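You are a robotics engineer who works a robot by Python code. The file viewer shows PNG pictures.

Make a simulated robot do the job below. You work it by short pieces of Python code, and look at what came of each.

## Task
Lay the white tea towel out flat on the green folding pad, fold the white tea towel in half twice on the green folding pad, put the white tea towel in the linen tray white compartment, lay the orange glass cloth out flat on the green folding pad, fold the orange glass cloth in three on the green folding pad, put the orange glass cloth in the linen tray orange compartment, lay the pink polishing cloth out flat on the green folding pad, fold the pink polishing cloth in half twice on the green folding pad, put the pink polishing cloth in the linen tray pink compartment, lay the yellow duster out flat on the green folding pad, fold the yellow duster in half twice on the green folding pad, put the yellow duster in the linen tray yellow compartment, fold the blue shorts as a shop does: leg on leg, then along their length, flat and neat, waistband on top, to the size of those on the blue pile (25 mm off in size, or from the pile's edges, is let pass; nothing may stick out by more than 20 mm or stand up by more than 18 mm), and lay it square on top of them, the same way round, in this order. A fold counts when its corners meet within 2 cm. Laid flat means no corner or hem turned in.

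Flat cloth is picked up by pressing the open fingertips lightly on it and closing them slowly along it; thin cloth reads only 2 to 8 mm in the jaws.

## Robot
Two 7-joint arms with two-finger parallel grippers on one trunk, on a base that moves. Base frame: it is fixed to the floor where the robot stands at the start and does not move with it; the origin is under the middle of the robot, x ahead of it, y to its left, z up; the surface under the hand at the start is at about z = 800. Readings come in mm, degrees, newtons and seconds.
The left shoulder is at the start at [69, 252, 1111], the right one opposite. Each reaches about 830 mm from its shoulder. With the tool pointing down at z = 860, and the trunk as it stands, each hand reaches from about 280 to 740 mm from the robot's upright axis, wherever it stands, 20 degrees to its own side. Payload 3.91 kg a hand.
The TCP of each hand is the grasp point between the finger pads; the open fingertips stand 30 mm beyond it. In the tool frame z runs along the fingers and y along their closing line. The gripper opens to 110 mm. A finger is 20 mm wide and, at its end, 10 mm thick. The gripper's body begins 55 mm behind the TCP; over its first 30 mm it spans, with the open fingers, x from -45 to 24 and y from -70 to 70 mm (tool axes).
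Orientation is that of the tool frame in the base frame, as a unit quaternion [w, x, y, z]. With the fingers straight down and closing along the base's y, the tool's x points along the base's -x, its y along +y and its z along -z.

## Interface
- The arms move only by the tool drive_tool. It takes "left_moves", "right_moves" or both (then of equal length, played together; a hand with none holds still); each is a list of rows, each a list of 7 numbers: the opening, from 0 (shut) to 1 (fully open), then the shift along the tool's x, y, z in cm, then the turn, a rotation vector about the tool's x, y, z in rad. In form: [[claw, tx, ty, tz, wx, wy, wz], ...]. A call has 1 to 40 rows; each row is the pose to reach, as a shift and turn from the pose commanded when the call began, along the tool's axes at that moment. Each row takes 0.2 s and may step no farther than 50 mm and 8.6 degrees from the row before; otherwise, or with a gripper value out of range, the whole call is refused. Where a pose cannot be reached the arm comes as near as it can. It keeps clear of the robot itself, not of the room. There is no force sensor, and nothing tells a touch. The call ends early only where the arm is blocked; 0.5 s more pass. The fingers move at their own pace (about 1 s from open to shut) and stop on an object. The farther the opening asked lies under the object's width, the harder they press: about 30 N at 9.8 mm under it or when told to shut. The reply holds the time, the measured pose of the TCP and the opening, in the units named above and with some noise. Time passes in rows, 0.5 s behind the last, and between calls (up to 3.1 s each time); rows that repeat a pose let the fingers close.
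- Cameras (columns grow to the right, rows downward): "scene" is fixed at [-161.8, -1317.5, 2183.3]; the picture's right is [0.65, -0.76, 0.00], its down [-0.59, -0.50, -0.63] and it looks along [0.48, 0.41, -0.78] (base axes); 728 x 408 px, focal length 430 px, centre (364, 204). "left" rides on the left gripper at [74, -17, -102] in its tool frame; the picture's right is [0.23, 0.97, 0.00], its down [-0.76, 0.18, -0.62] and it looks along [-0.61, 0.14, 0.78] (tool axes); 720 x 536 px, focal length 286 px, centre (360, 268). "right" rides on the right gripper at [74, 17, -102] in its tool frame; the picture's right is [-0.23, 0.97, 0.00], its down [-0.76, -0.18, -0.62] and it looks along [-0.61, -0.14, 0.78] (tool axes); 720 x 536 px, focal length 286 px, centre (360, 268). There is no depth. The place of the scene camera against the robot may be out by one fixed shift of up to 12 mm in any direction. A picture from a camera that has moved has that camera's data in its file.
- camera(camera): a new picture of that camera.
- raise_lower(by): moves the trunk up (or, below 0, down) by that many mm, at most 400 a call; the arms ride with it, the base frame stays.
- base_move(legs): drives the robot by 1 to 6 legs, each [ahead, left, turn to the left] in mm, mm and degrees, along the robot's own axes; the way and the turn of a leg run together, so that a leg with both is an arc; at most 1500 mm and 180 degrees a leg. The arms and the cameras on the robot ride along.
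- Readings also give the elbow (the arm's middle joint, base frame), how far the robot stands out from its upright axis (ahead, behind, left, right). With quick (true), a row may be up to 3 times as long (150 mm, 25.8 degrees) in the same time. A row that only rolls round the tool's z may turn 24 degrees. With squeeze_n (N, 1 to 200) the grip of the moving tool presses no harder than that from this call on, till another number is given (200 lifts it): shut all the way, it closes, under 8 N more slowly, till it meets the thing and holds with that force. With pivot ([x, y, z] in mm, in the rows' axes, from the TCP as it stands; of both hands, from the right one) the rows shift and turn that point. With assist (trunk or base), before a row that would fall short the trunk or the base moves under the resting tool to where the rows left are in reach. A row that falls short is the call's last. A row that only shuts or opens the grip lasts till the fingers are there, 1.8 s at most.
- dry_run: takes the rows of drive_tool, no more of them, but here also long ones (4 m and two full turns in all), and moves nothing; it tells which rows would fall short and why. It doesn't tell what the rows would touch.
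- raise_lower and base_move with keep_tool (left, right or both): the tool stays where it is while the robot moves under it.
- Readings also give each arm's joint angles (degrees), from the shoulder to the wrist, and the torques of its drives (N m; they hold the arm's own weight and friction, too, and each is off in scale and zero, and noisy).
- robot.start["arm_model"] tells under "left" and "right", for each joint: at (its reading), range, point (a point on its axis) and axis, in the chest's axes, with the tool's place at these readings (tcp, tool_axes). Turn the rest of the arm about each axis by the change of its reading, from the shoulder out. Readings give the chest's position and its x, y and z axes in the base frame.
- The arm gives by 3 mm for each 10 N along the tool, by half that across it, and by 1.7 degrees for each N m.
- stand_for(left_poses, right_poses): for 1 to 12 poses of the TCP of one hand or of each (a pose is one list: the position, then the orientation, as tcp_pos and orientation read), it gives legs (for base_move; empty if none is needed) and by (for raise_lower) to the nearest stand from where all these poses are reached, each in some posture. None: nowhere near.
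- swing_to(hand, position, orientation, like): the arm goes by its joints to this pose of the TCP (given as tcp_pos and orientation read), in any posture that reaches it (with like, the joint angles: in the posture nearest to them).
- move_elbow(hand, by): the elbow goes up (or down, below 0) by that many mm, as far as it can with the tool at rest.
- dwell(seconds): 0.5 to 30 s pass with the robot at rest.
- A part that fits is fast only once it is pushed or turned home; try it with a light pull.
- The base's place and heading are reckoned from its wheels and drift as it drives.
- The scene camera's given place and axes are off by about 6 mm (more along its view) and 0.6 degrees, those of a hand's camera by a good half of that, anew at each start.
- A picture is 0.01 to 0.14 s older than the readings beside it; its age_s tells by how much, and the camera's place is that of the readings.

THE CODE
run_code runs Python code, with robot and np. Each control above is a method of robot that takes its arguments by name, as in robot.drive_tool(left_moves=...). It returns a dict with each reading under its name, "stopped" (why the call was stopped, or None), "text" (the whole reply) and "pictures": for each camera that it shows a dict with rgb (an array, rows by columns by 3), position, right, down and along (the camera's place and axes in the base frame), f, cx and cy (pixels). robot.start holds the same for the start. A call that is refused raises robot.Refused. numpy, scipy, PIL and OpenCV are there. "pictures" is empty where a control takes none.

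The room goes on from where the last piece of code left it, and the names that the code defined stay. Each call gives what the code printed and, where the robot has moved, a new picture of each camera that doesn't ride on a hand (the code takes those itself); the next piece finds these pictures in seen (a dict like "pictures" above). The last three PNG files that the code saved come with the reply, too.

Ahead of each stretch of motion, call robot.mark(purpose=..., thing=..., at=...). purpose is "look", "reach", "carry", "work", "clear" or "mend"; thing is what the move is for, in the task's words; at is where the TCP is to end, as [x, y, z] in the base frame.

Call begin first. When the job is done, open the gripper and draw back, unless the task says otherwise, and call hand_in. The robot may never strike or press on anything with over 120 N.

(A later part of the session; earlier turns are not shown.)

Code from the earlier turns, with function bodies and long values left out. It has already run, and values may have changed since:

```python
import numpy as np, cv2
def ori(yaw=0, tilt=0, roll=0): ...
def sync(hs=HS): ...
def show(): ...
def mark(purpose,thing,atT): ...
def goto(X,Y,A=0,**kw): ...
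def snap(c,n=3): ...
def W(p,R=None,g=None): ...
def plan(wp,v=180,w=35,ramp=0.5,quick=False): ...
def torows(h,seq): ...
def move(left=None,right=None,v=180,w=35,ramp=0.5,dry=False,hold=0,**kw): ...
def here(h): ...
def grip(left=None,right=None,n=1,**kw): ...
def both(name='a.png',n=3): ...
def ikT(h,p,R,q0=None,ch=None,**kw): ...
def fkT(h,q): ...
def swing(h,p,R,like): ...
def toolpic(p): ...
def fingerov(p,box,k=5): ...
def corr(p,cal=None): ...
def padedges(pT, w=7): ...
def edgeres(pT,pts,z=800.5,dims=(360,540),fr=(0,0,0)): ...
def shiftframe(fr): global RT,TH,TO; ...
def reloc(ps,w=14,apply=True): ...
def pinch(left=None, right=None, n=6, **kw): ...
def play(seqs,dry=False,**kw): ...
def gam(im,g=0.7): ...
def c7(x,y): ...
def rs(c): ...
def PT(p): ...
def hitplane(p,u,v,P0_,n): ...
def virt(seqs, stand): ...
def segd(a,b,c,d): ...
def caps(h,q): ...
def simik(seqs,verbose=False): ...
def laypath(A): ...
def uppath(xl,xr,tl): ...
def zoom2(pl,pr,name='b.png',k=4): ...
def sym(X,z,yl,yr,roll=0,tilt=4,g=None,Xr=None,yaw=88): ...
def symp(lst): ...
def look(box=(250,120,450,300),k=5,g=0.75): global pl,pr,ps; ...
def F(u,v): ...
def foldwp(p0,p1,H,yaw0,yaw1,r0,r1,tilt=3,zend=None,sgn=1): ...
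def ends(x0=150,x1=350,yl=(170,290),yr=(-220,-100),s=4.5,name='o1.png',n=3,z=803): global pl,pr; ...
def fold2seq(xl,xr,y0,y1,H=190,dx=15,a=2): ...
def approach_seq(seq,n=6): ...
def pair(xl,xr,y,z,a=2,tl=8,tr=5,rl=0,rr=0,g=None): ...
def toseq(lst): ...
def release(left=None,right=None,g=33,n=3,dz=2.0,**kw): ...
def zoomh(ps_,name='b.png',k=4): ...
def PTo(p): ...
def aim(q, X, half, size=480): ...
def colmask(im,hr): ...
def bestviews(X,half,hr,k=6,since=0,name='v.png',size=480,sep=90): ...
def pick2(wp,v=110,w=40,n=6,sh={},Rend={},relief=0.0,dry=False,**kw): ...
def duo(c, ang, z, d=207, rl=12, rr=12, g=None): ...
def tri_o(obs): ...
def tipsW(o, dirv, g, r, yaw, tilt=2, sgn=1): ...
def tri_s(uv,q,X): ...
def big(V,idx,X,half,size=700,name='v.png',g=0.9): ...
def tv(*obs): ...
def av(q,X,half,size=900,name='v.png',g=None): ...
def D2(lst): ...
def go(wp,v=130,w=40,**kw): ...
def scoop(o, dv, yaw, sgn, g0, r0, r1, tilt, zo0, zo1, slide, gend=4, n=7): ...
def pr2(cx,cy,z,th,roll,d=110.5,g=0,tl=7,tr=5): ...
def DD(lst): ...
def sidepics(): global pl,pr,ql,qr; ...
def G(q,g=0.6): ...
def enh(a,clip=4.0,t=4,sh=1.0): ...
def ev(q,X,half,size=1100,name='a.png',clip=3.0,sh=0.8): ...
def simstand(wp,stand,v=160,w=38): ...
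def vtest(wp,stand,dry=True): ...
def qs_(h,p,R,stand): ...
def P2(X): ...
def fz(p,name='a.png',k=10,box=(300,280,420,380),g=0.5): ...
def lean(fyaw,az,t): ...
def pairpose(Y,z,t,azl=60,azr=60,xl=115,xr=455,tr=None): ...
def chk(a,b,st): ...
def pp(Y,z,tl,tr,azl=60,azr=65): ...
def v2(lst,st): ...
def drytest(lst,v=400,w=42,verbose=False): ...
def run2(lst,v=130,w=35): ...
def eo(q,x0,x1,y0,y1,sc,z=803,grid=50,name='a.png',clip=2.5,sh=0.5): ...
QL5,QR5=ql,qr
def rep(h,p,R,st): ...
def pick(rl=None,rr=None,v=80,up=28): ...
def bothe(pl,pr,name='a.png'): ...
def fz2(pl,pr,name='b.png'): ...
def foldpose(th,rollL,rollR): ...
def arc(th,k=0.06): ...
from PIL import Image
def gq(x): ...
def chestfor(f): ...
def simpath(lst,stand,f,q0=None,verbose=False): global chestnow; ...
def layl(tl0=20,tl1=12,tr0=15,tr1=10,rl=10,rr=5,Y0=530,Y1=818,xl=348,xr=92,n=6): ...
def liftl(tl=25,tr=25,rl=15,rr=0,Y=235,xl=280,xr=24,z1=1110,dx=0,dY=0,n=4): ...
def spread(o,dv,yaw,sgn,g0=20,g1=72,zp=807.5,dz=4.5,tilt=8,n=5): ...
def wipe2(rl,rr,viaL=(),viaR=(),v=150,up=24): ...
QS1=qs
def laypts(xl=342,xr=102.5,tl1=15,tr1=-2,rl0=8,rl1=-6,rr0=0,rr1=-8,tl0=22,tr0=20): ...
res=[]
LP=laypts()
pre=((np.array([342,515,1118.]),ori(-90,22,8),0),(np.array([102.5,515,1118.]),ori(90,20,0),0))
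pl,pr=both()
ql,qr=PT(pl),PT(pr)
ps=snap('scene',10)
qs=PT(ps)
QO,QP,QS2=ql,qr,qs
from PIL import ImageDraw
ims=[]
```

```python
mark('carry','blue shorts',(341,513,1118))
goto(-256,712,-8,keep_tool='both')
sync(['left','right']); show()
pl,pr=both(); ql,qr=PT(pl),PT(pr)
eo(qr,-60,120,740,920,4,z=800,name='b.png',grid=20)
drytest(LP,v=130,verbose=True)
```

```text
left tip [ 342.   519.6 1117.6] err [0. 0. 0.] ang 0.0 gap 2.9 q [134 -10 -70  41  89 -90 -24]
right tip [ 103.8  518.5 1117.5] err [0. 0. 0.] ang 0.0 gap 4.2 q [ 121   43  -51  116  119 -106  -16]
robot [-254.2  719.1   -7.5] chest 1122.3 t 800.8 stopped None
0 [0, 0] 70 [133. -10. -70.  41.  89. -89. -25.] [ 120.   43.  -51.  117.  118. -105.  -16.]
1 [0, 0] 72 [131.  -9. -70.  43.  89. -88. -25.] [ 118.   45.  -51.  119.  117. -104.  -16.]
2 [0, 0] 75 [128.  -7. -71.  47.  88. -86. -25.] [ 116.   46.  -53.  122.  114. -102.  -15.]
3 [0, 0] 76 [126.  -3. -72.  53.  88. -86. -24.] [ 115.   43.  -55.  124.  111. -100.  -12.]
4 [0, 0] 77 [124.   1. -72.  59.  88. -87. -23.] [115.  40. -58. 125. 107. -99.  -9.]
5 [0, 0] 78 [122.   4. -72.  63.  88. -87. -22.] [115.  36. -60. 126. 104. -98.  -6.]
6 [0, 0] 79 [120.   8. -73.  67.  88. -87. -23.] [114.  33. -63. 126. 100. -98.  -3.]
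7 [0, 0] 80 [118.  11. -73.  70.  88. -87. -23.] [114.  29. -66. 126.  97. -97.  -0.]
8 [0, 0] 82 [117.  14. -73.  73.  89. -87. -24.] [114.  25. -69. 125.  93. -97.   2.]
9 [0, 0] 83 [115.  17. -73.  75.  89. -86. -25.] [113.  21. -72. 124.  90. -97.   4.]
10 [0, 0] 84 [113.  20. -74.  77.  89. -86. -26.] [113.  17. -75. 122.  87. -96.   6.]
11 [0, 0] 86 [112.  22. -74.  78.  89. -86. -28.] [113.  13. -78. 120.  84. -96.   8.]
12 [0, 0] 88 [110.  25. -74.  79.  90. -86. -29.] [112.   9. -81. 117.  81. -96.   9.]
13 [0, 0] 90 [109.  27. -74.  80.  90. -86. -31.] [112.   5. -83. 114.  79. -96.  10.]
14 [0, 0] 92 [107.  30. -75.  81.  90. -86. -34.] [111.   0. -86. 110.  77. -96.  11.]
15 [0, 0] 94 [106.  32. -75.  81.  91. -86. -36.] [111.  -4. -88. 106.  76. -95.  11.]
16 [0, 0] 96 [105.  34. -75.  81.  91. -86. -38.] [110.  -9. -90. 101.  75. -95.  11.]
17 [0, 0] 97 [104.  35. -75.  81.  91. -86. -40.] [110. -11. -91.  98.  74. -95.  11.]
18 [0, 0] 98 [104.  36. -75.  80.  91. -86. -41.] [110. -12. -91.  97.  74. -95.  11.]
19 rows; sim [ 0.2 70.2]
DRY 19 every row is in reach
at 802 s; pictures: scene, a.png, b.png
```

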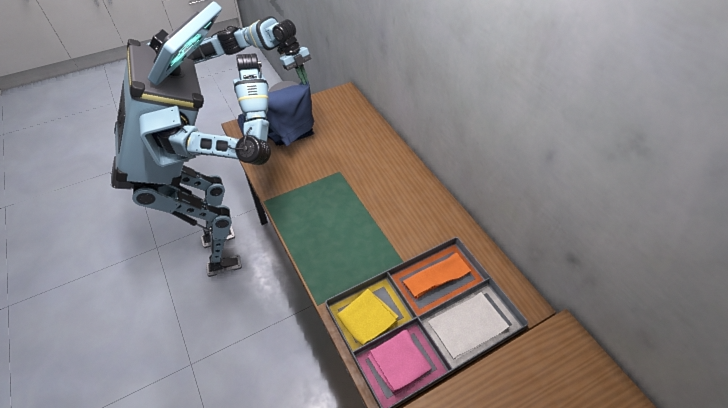

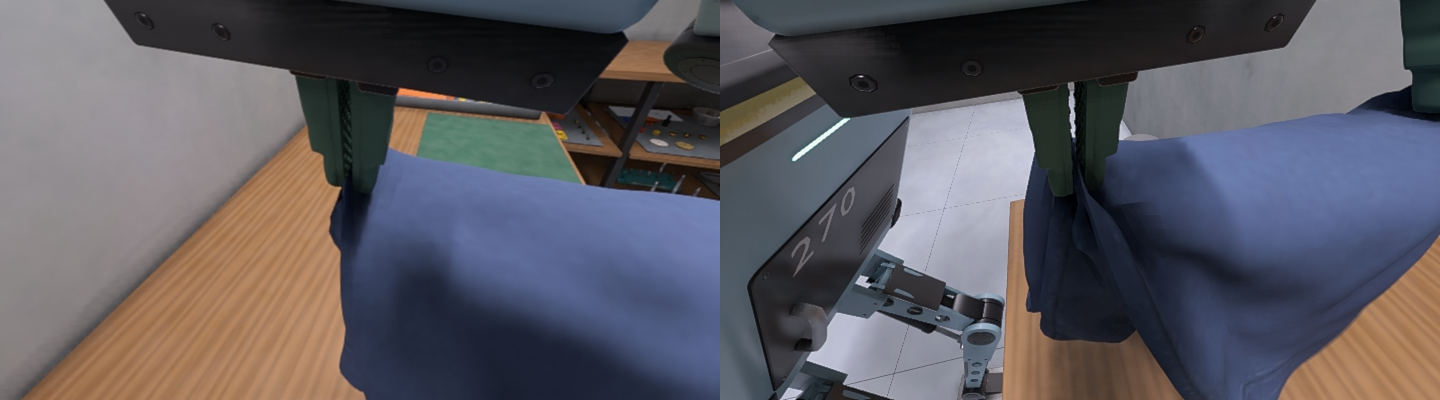

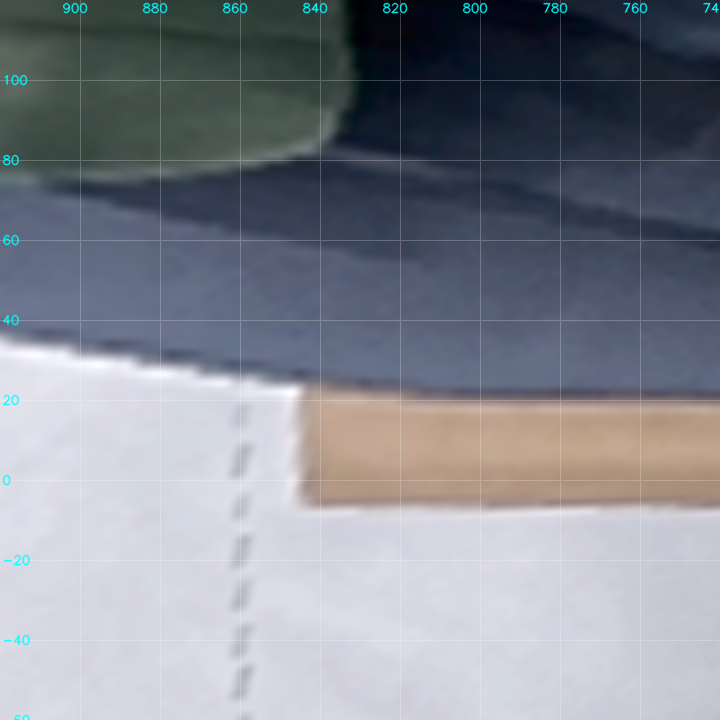

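```python
LP=laypts(xl=343,xr=103.5)
LP[0]=((np.array([343,522,1078.]),LP[0][0][1],0),(np.array([103.5,522,1078.]),LP[0][1][1],0))
mark('carry','blue shorts',(343,816,848))
run2(LP[:3]+[((np.array([343,700,930.]),LP[3][0][1],0),(np.array([103.5,700,930.]),LP[3][1][1],0))],v=110)
pl,pr=both(); ql,qr=PT(pl),PT(pr); QQ,QR_=ql,qr
Image.fromarray(np.hstack([enh(gam(pl['rgb'][::-1,::-1],0.6),2,4,0.3),enh(gam(pr['rgb'][::-1,::-1],0.6),2,4,0.3)])).save('a.png')
VB=ev(qr,(120,660,860),130,1000,'b.png',clip=4)
ps=snap('scene',10); qs=PT(ps)
V=ev(qs,(220,640,860),260,1000,'c.png',clip=3)
```

```text
sim [ 0.3 70.1]
DRY 16 every row is in reach
left tip [339.7 700.5 930.5] err [-3.4  0.5  0.5] ang 0.4 gap 2.9 q [112  24 -73  80  89 -86 -27]
right tip [101.9 698.6 931.1] err [-1.7 -1.4  1.1] ang 0.1 gap 4.2 q [115  14 -79 120  86 -93   8]
robot [-254.2  719.1   -7.5] chest 1119.8 t 805.8 stopped None
at 806 s; pictures: scene, a.png, b.png, c.png
```

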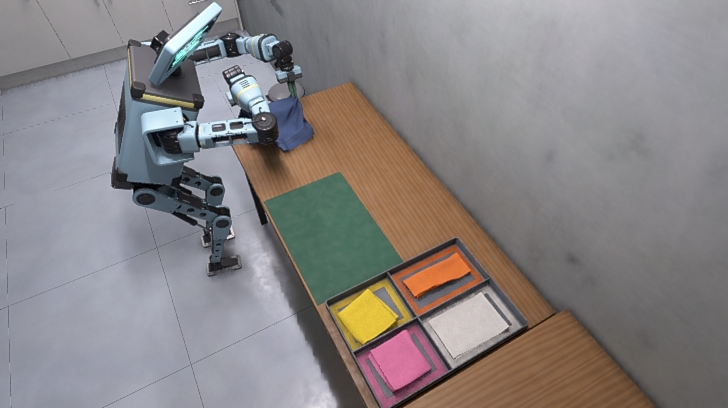

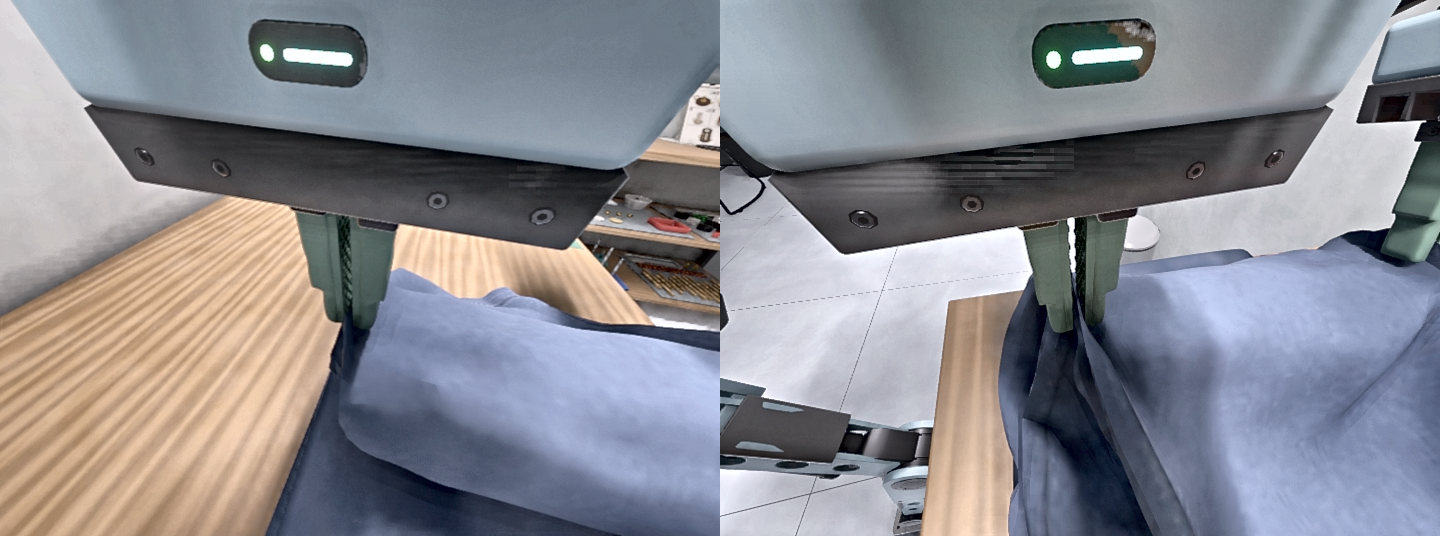

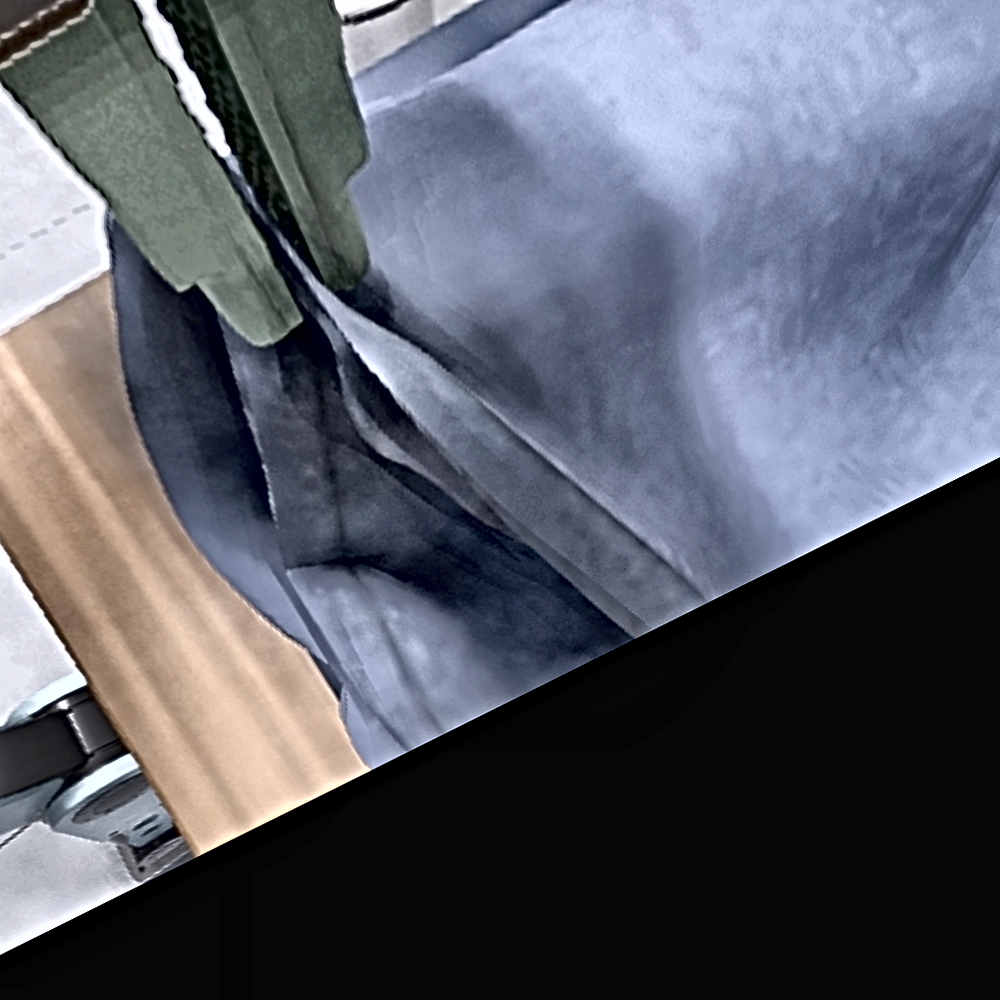

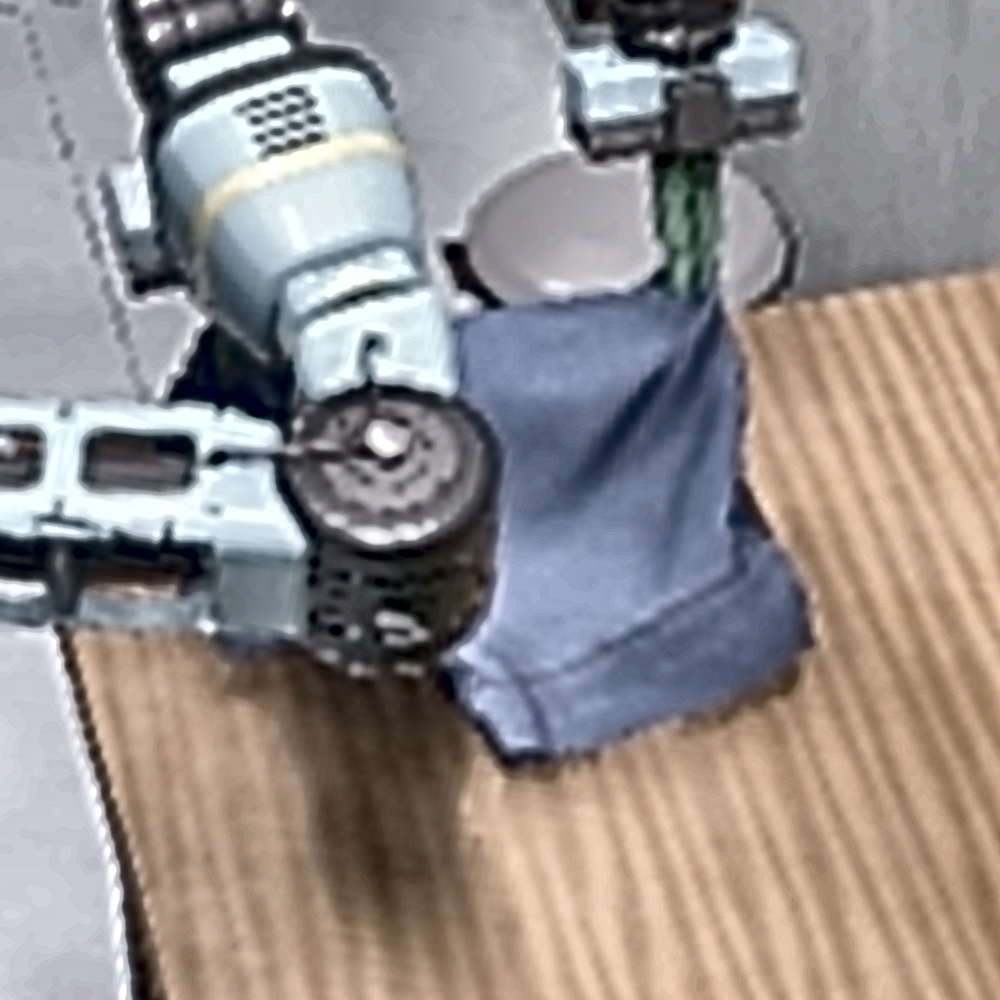

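```python
print(ql['position'].round(),qr['position'].round())
eo(ql,200,420,640,840,4,z=829,name='a.png',grid=20)
eo(qs,0,450,450,880,2,z=822,name='b.png',grid=50)
eo(qr,-20,200,560,900,3,z=825,name='c.png',grid=20)
```

```text
[ 319.  813. 1033.] [  77.  608. 1050.]
at 806 s; pictures: a.png, b.png, c.png
```

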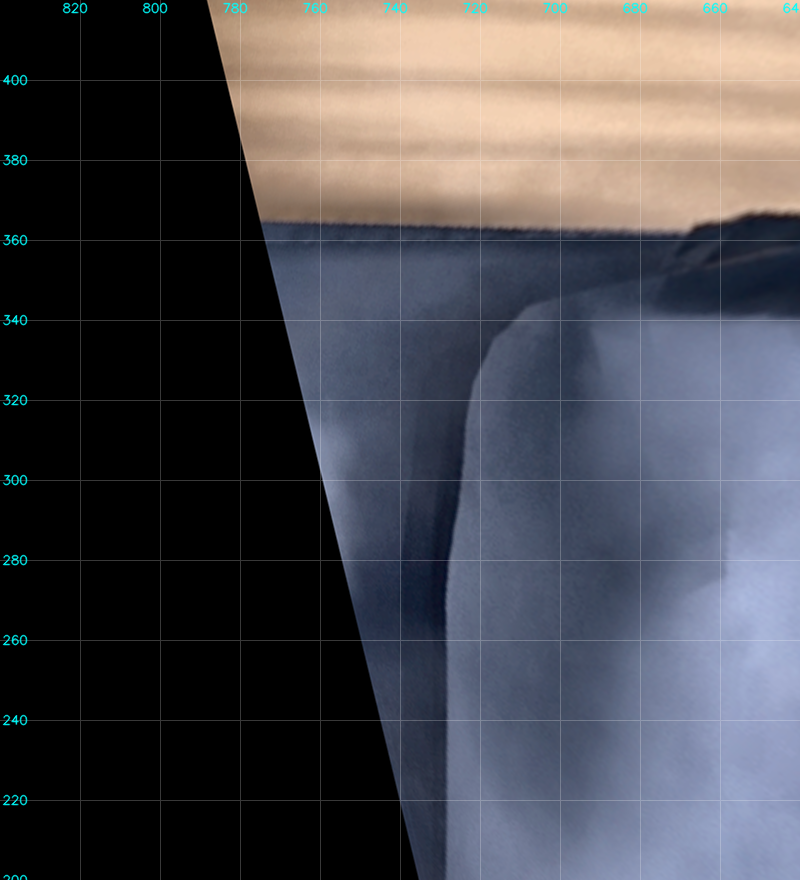

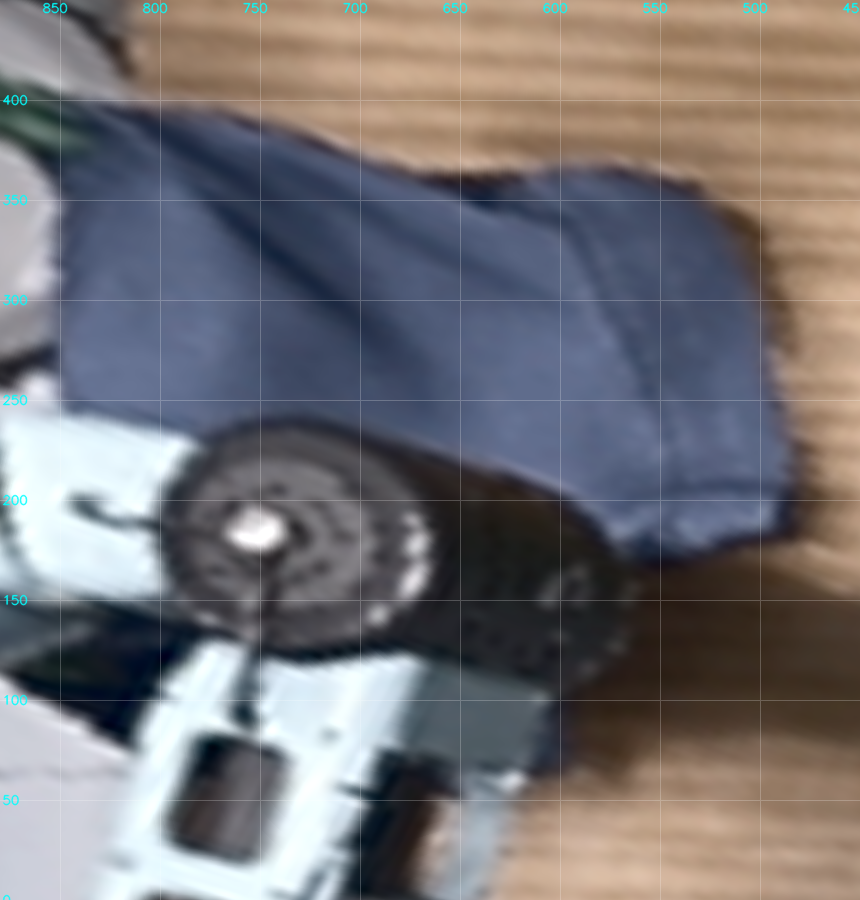

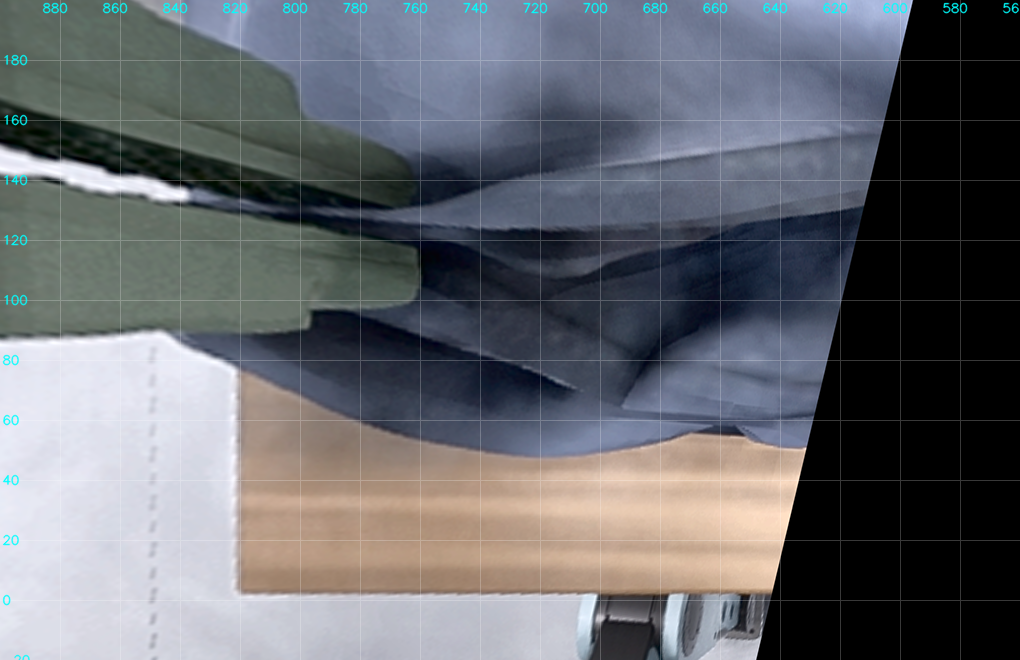

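```python
mark('carry','blue shorts',(346,812,852))
run2([((np.array([348,760,886.]),ori(-90,16,-4),0),(np.array([107,761,886.]),ori(90,2,-7),0)),
      ((np.array([350,810,853.]),ori(-90,15,-6),0),(np.array([108.5,812,852.]),ori(90,-2,-8),0))],v=90)
pl,pr=both(); ql,qr=PT(pl),PT(pr); QT,QU=ql,qr
print(ql['position'].round(),qr['position'].round())
Image.fromarray(np.hstack([enh(gam(pl['rgb'][::-1,::-1],0.6),2,4,0.3),enh(gam(pr['rgb'][::-1,::-1],0.6),2,4,0.3)])).save('a.png')
VA=ev(ql,(290,820,840),110,1000,'b.png',clip=4)
ps=snap('scene',10); qs=PT(ps)
eo(qs,0,450,450,900,2,z=838,name='c.png',grid=50)
```

```text
sim [ 0.2 85.2]
DRY 11 every row is in reach
left tip [346.6 810.1 853.5] err [-3.4  0.2  0.5] ang 0.4 gap 2.9 q [104  34 -74  78  91 -87 -41]
right tip [108.3 810.5 852.4] err [-0.2 -1.5  0.4] ang 0.2 gap 4.3 q [112 -12 -92  97  76 -93  10]
robot [-254.2  719.1   -7.5] chest 1123.8 t 808.3 stopped None
[341. 919. 962.] [ 76. 740. 984.]
at 809 s; pictures: scene, a.png, b.png, c.png
```

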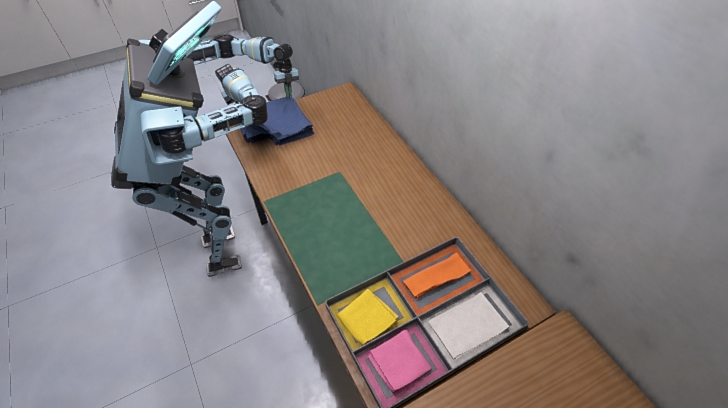

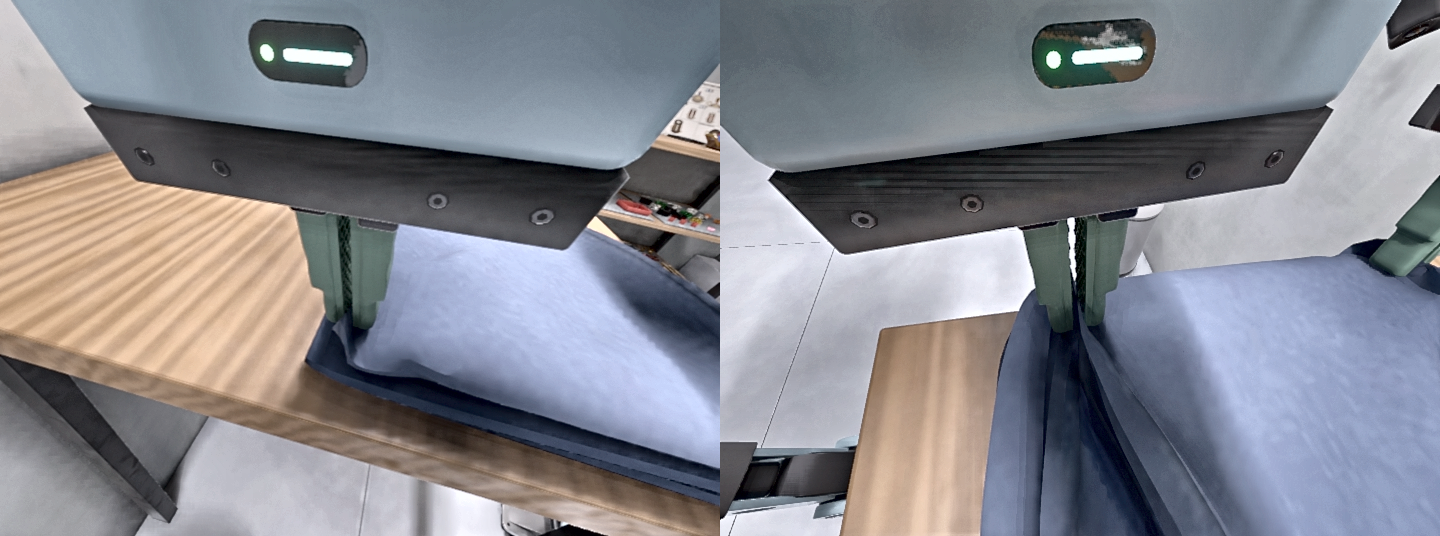

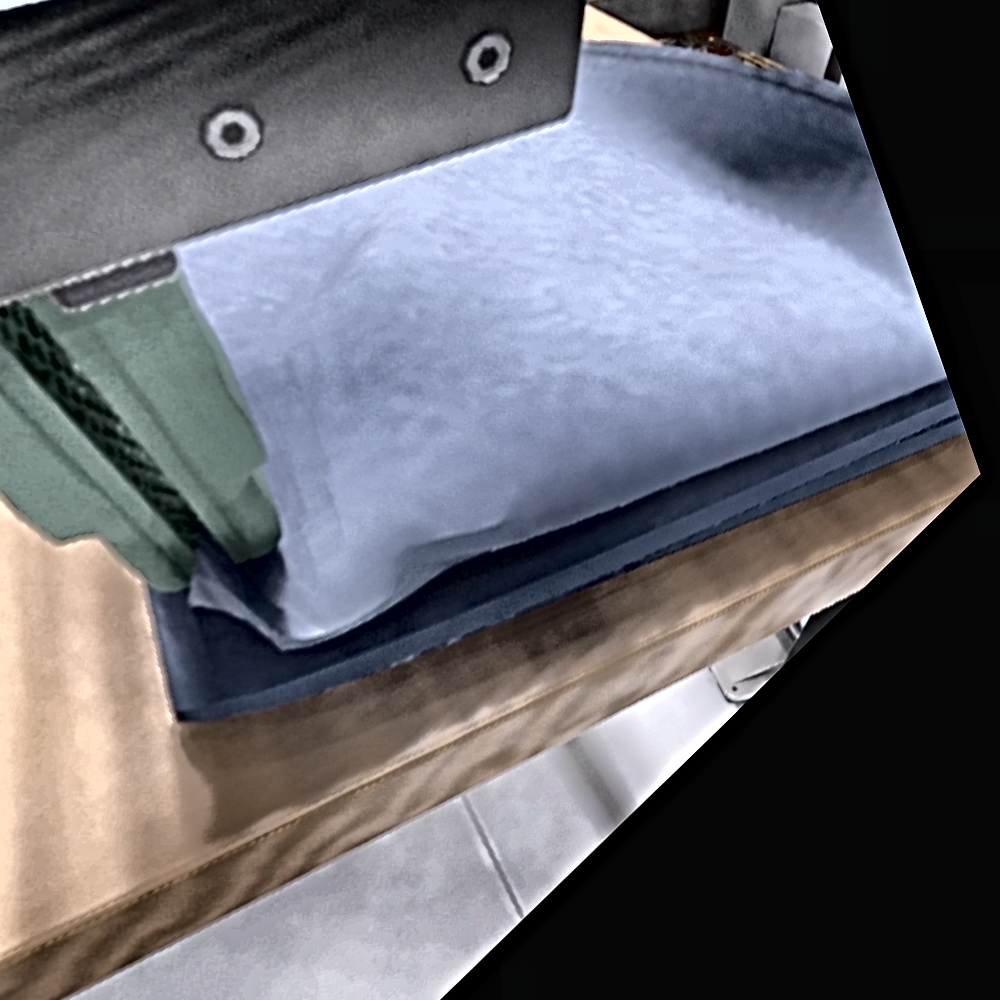

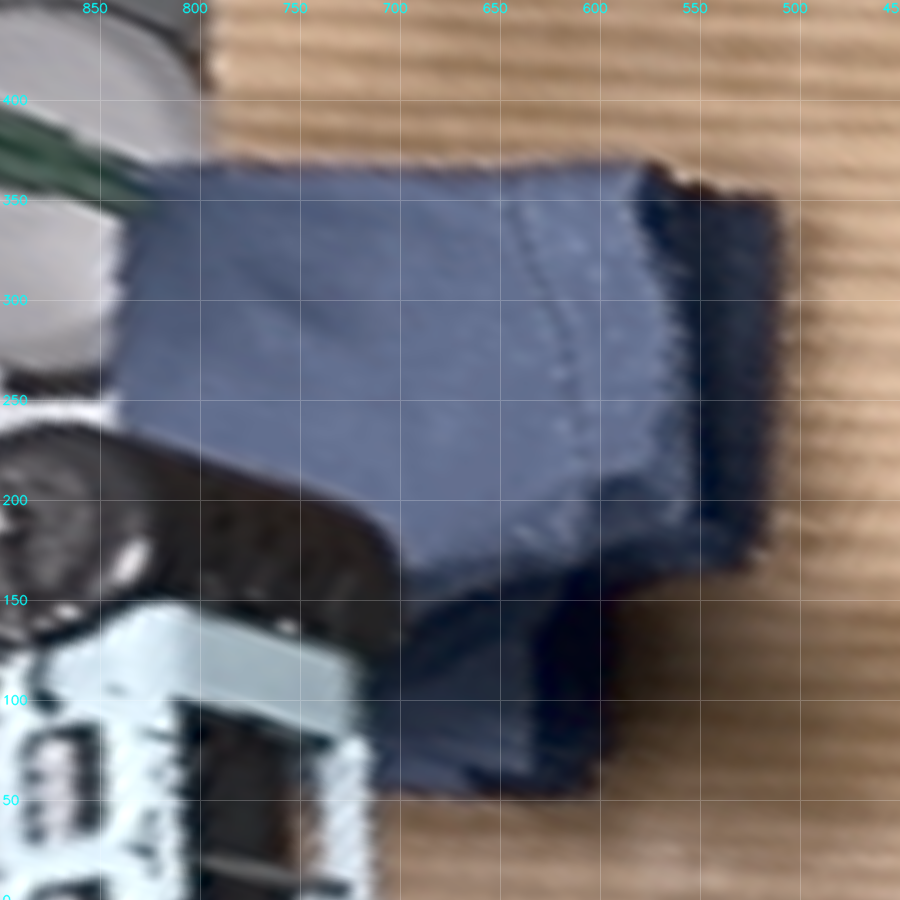

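```python
eo(ql,180,400,740,880,4.5,z=829,name='a.png',grid=20,clip=4)
eo(qr,20,240,720,900,4.5,z=829,name='b.png',grid=20,clip=4)
V=ev(qs,(250,620,840),160,1000,'c.png',clip=3)
```

```text
at 809 s; pictures: a.png, b.png, c.png
```

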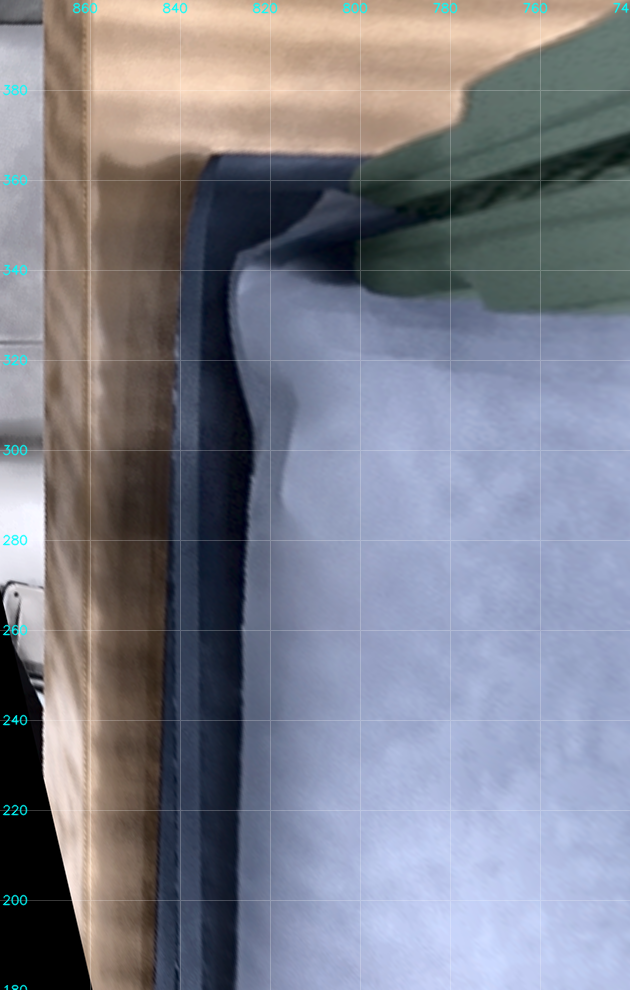

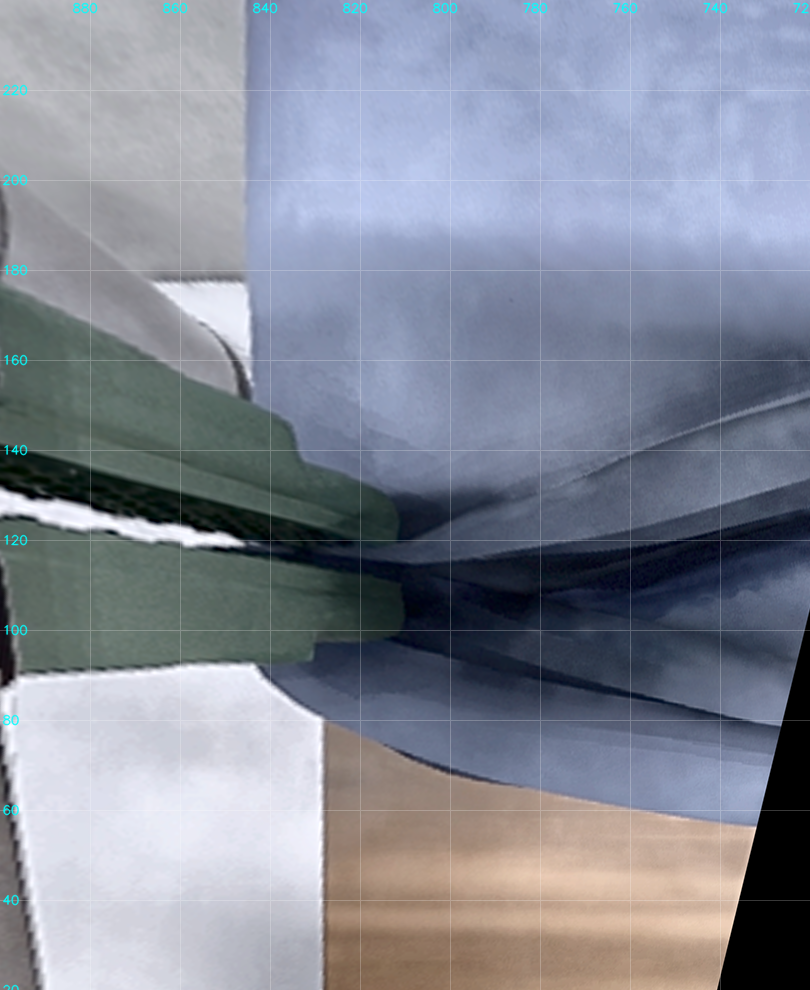

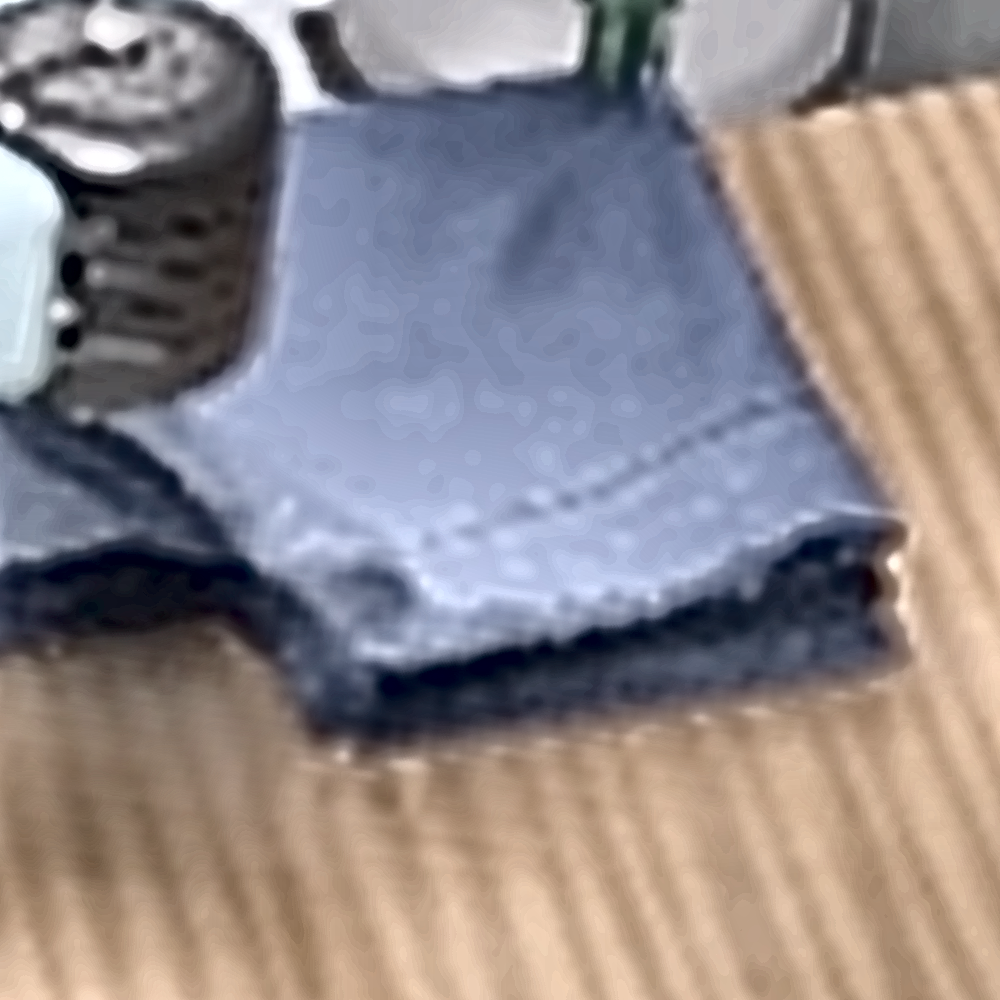

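```python
def relrows(h,sx,R,z=845.5):
    p,_=here(h); rows=[]
    rows.append((np.array([p[0],p[1],(p[2]+z)/2]),R,0)); rows.append((np.array([p[0],p[1],z]),R,0))
    for g,dx,zz in ((14,5,z),(26,11,z),(36,17,z),(36,24,z),(36,30,z-0.5),(36,34,z-2.5),(36,35,z-4),(36,35,z+3),(36,35,z+16),(34,35,z+30),(32,35,z+38)):
        rows.append((np.array([p[0]+sx*dx,p[1],zz]),R,g))
    return rows
s={'left':relrows('left',1,ori(-90,13,-3),846),'right':relrows('right',-1,ori(90,-1,-4),844.5)}
print(np.round(simik(s),1)); play(s,dry=True)
mark('clear','blue shorts',(382,810,884))
play(s); sync(['left','right']); show()
pl,pr=both(); ql,qr=PT(pl),PT(pr); QV,QW=ql,qr
print(ql['position'].round(),qr['position'].round())
Image.fromarray(np.hstack([enh(gam(pl['rgb'][::-1,::-1],0.6),2,4,0.3),enh(gam(pr['rgb'][::-1,::-1],0.6),2,4,0.3)])).save('a.png')
VA=ev(ql,(280,780,840),130,1000,'b.png',clip=4)
VB=ev(qr,(130,780,840),110,1000,'c.png',clip=4)
```

```text
[ 0.3 85.9]
DRY 13 every row is in reach
left tip [383.  810.7 884.9] err [0. 0. 0.] ang 0.0 gap 31.9 q [109  30 -75  71  90 -89 -43]
right tip [ 72.4 811.9 883.4] err [0. 0. 0.] ang 0.0 gap 32.2 q [113 -12 -88 102  81 -96  15]
robot [-254.2  719.1   -7.5] chest 1122.6 t 811.8 stopped None
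[370. 914. 998.] [  47.  739. 1016.]
at 812 s; pictures: scene, a.png, b.png, c.png
```

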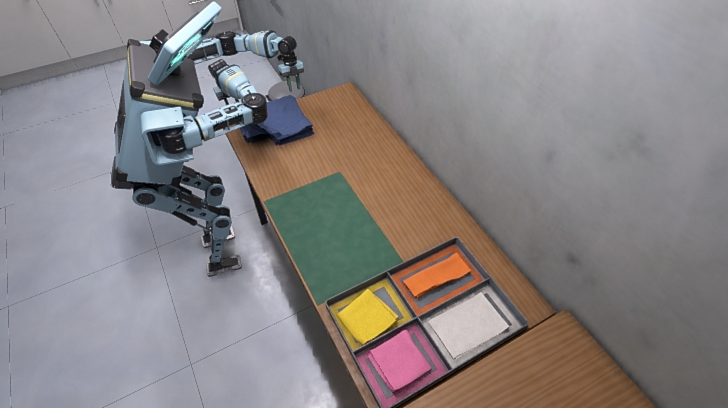

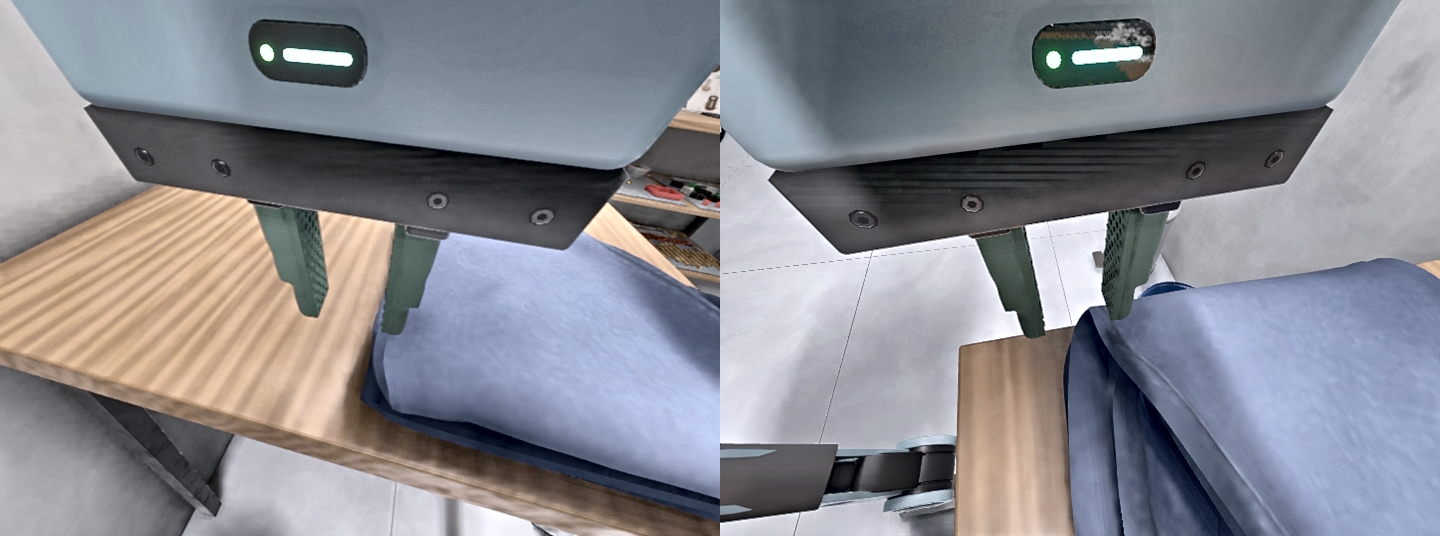

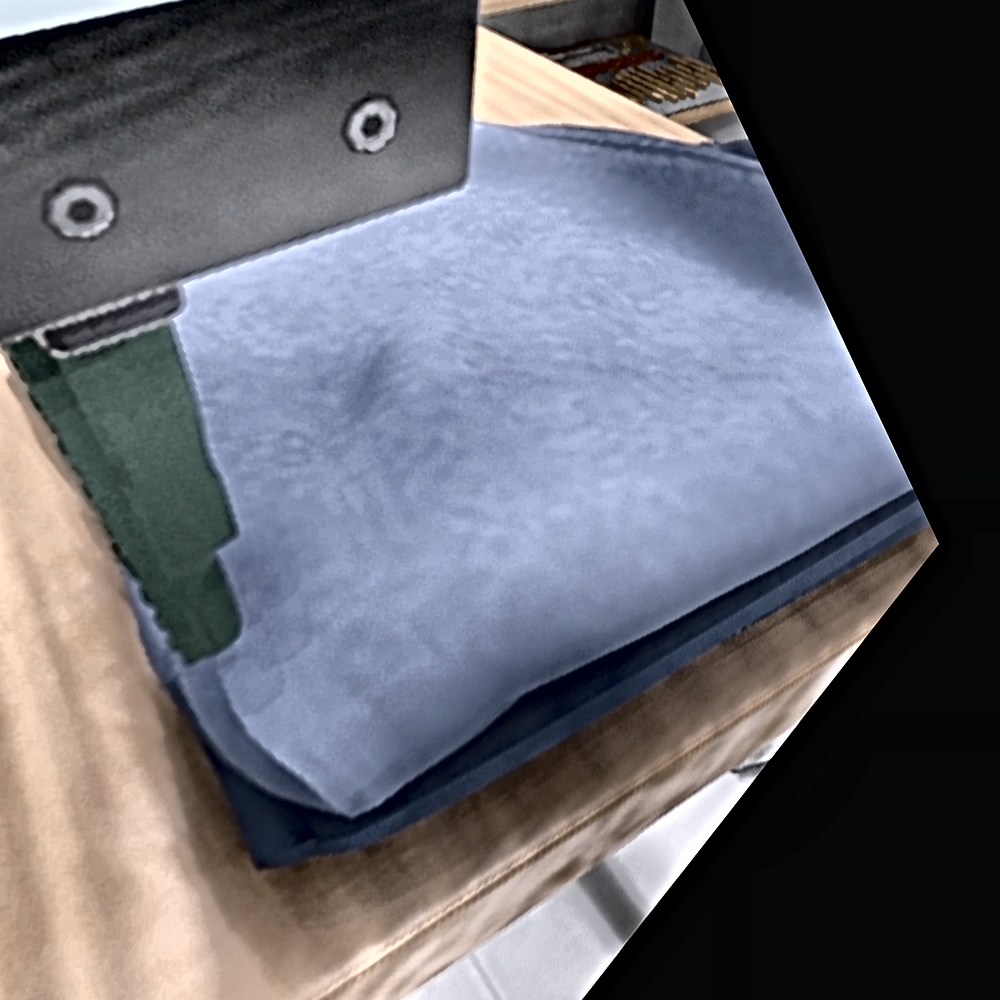

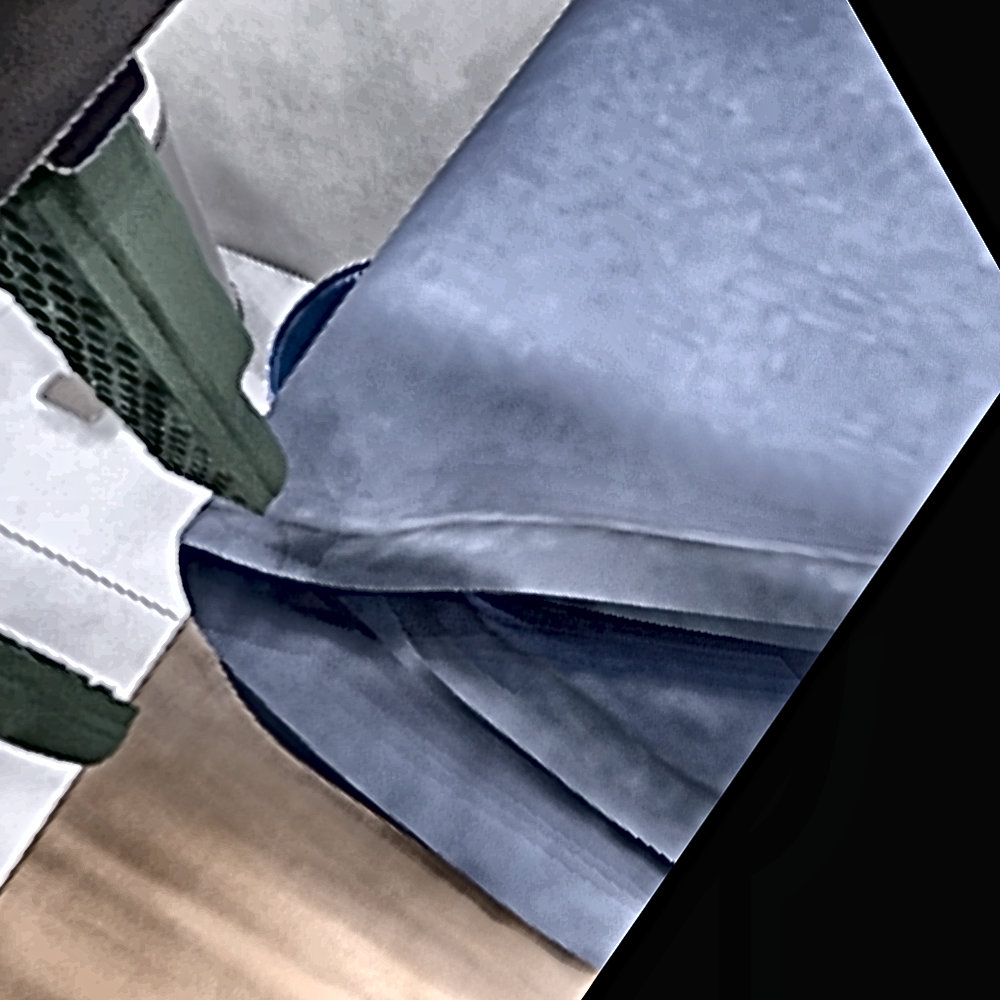

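```python
ims=[]
for q in (ql,qr):
    eo(q,40,400,600,880,2.6,z=845,name='a.png',grid=20,clip=3); ims.append(np.asarray(Image.open('a.png').convert('RGB')))
Image.fromarray(np.hstack(ims)).save('a.png')
ps=snap('scene',12); qs=PT(ps); QS3=qs
V=ev(qs,(220,680,840),200,1000,'c.png',clip=3)
```

```text
at 812 s; pictures: a.png, c.png
```

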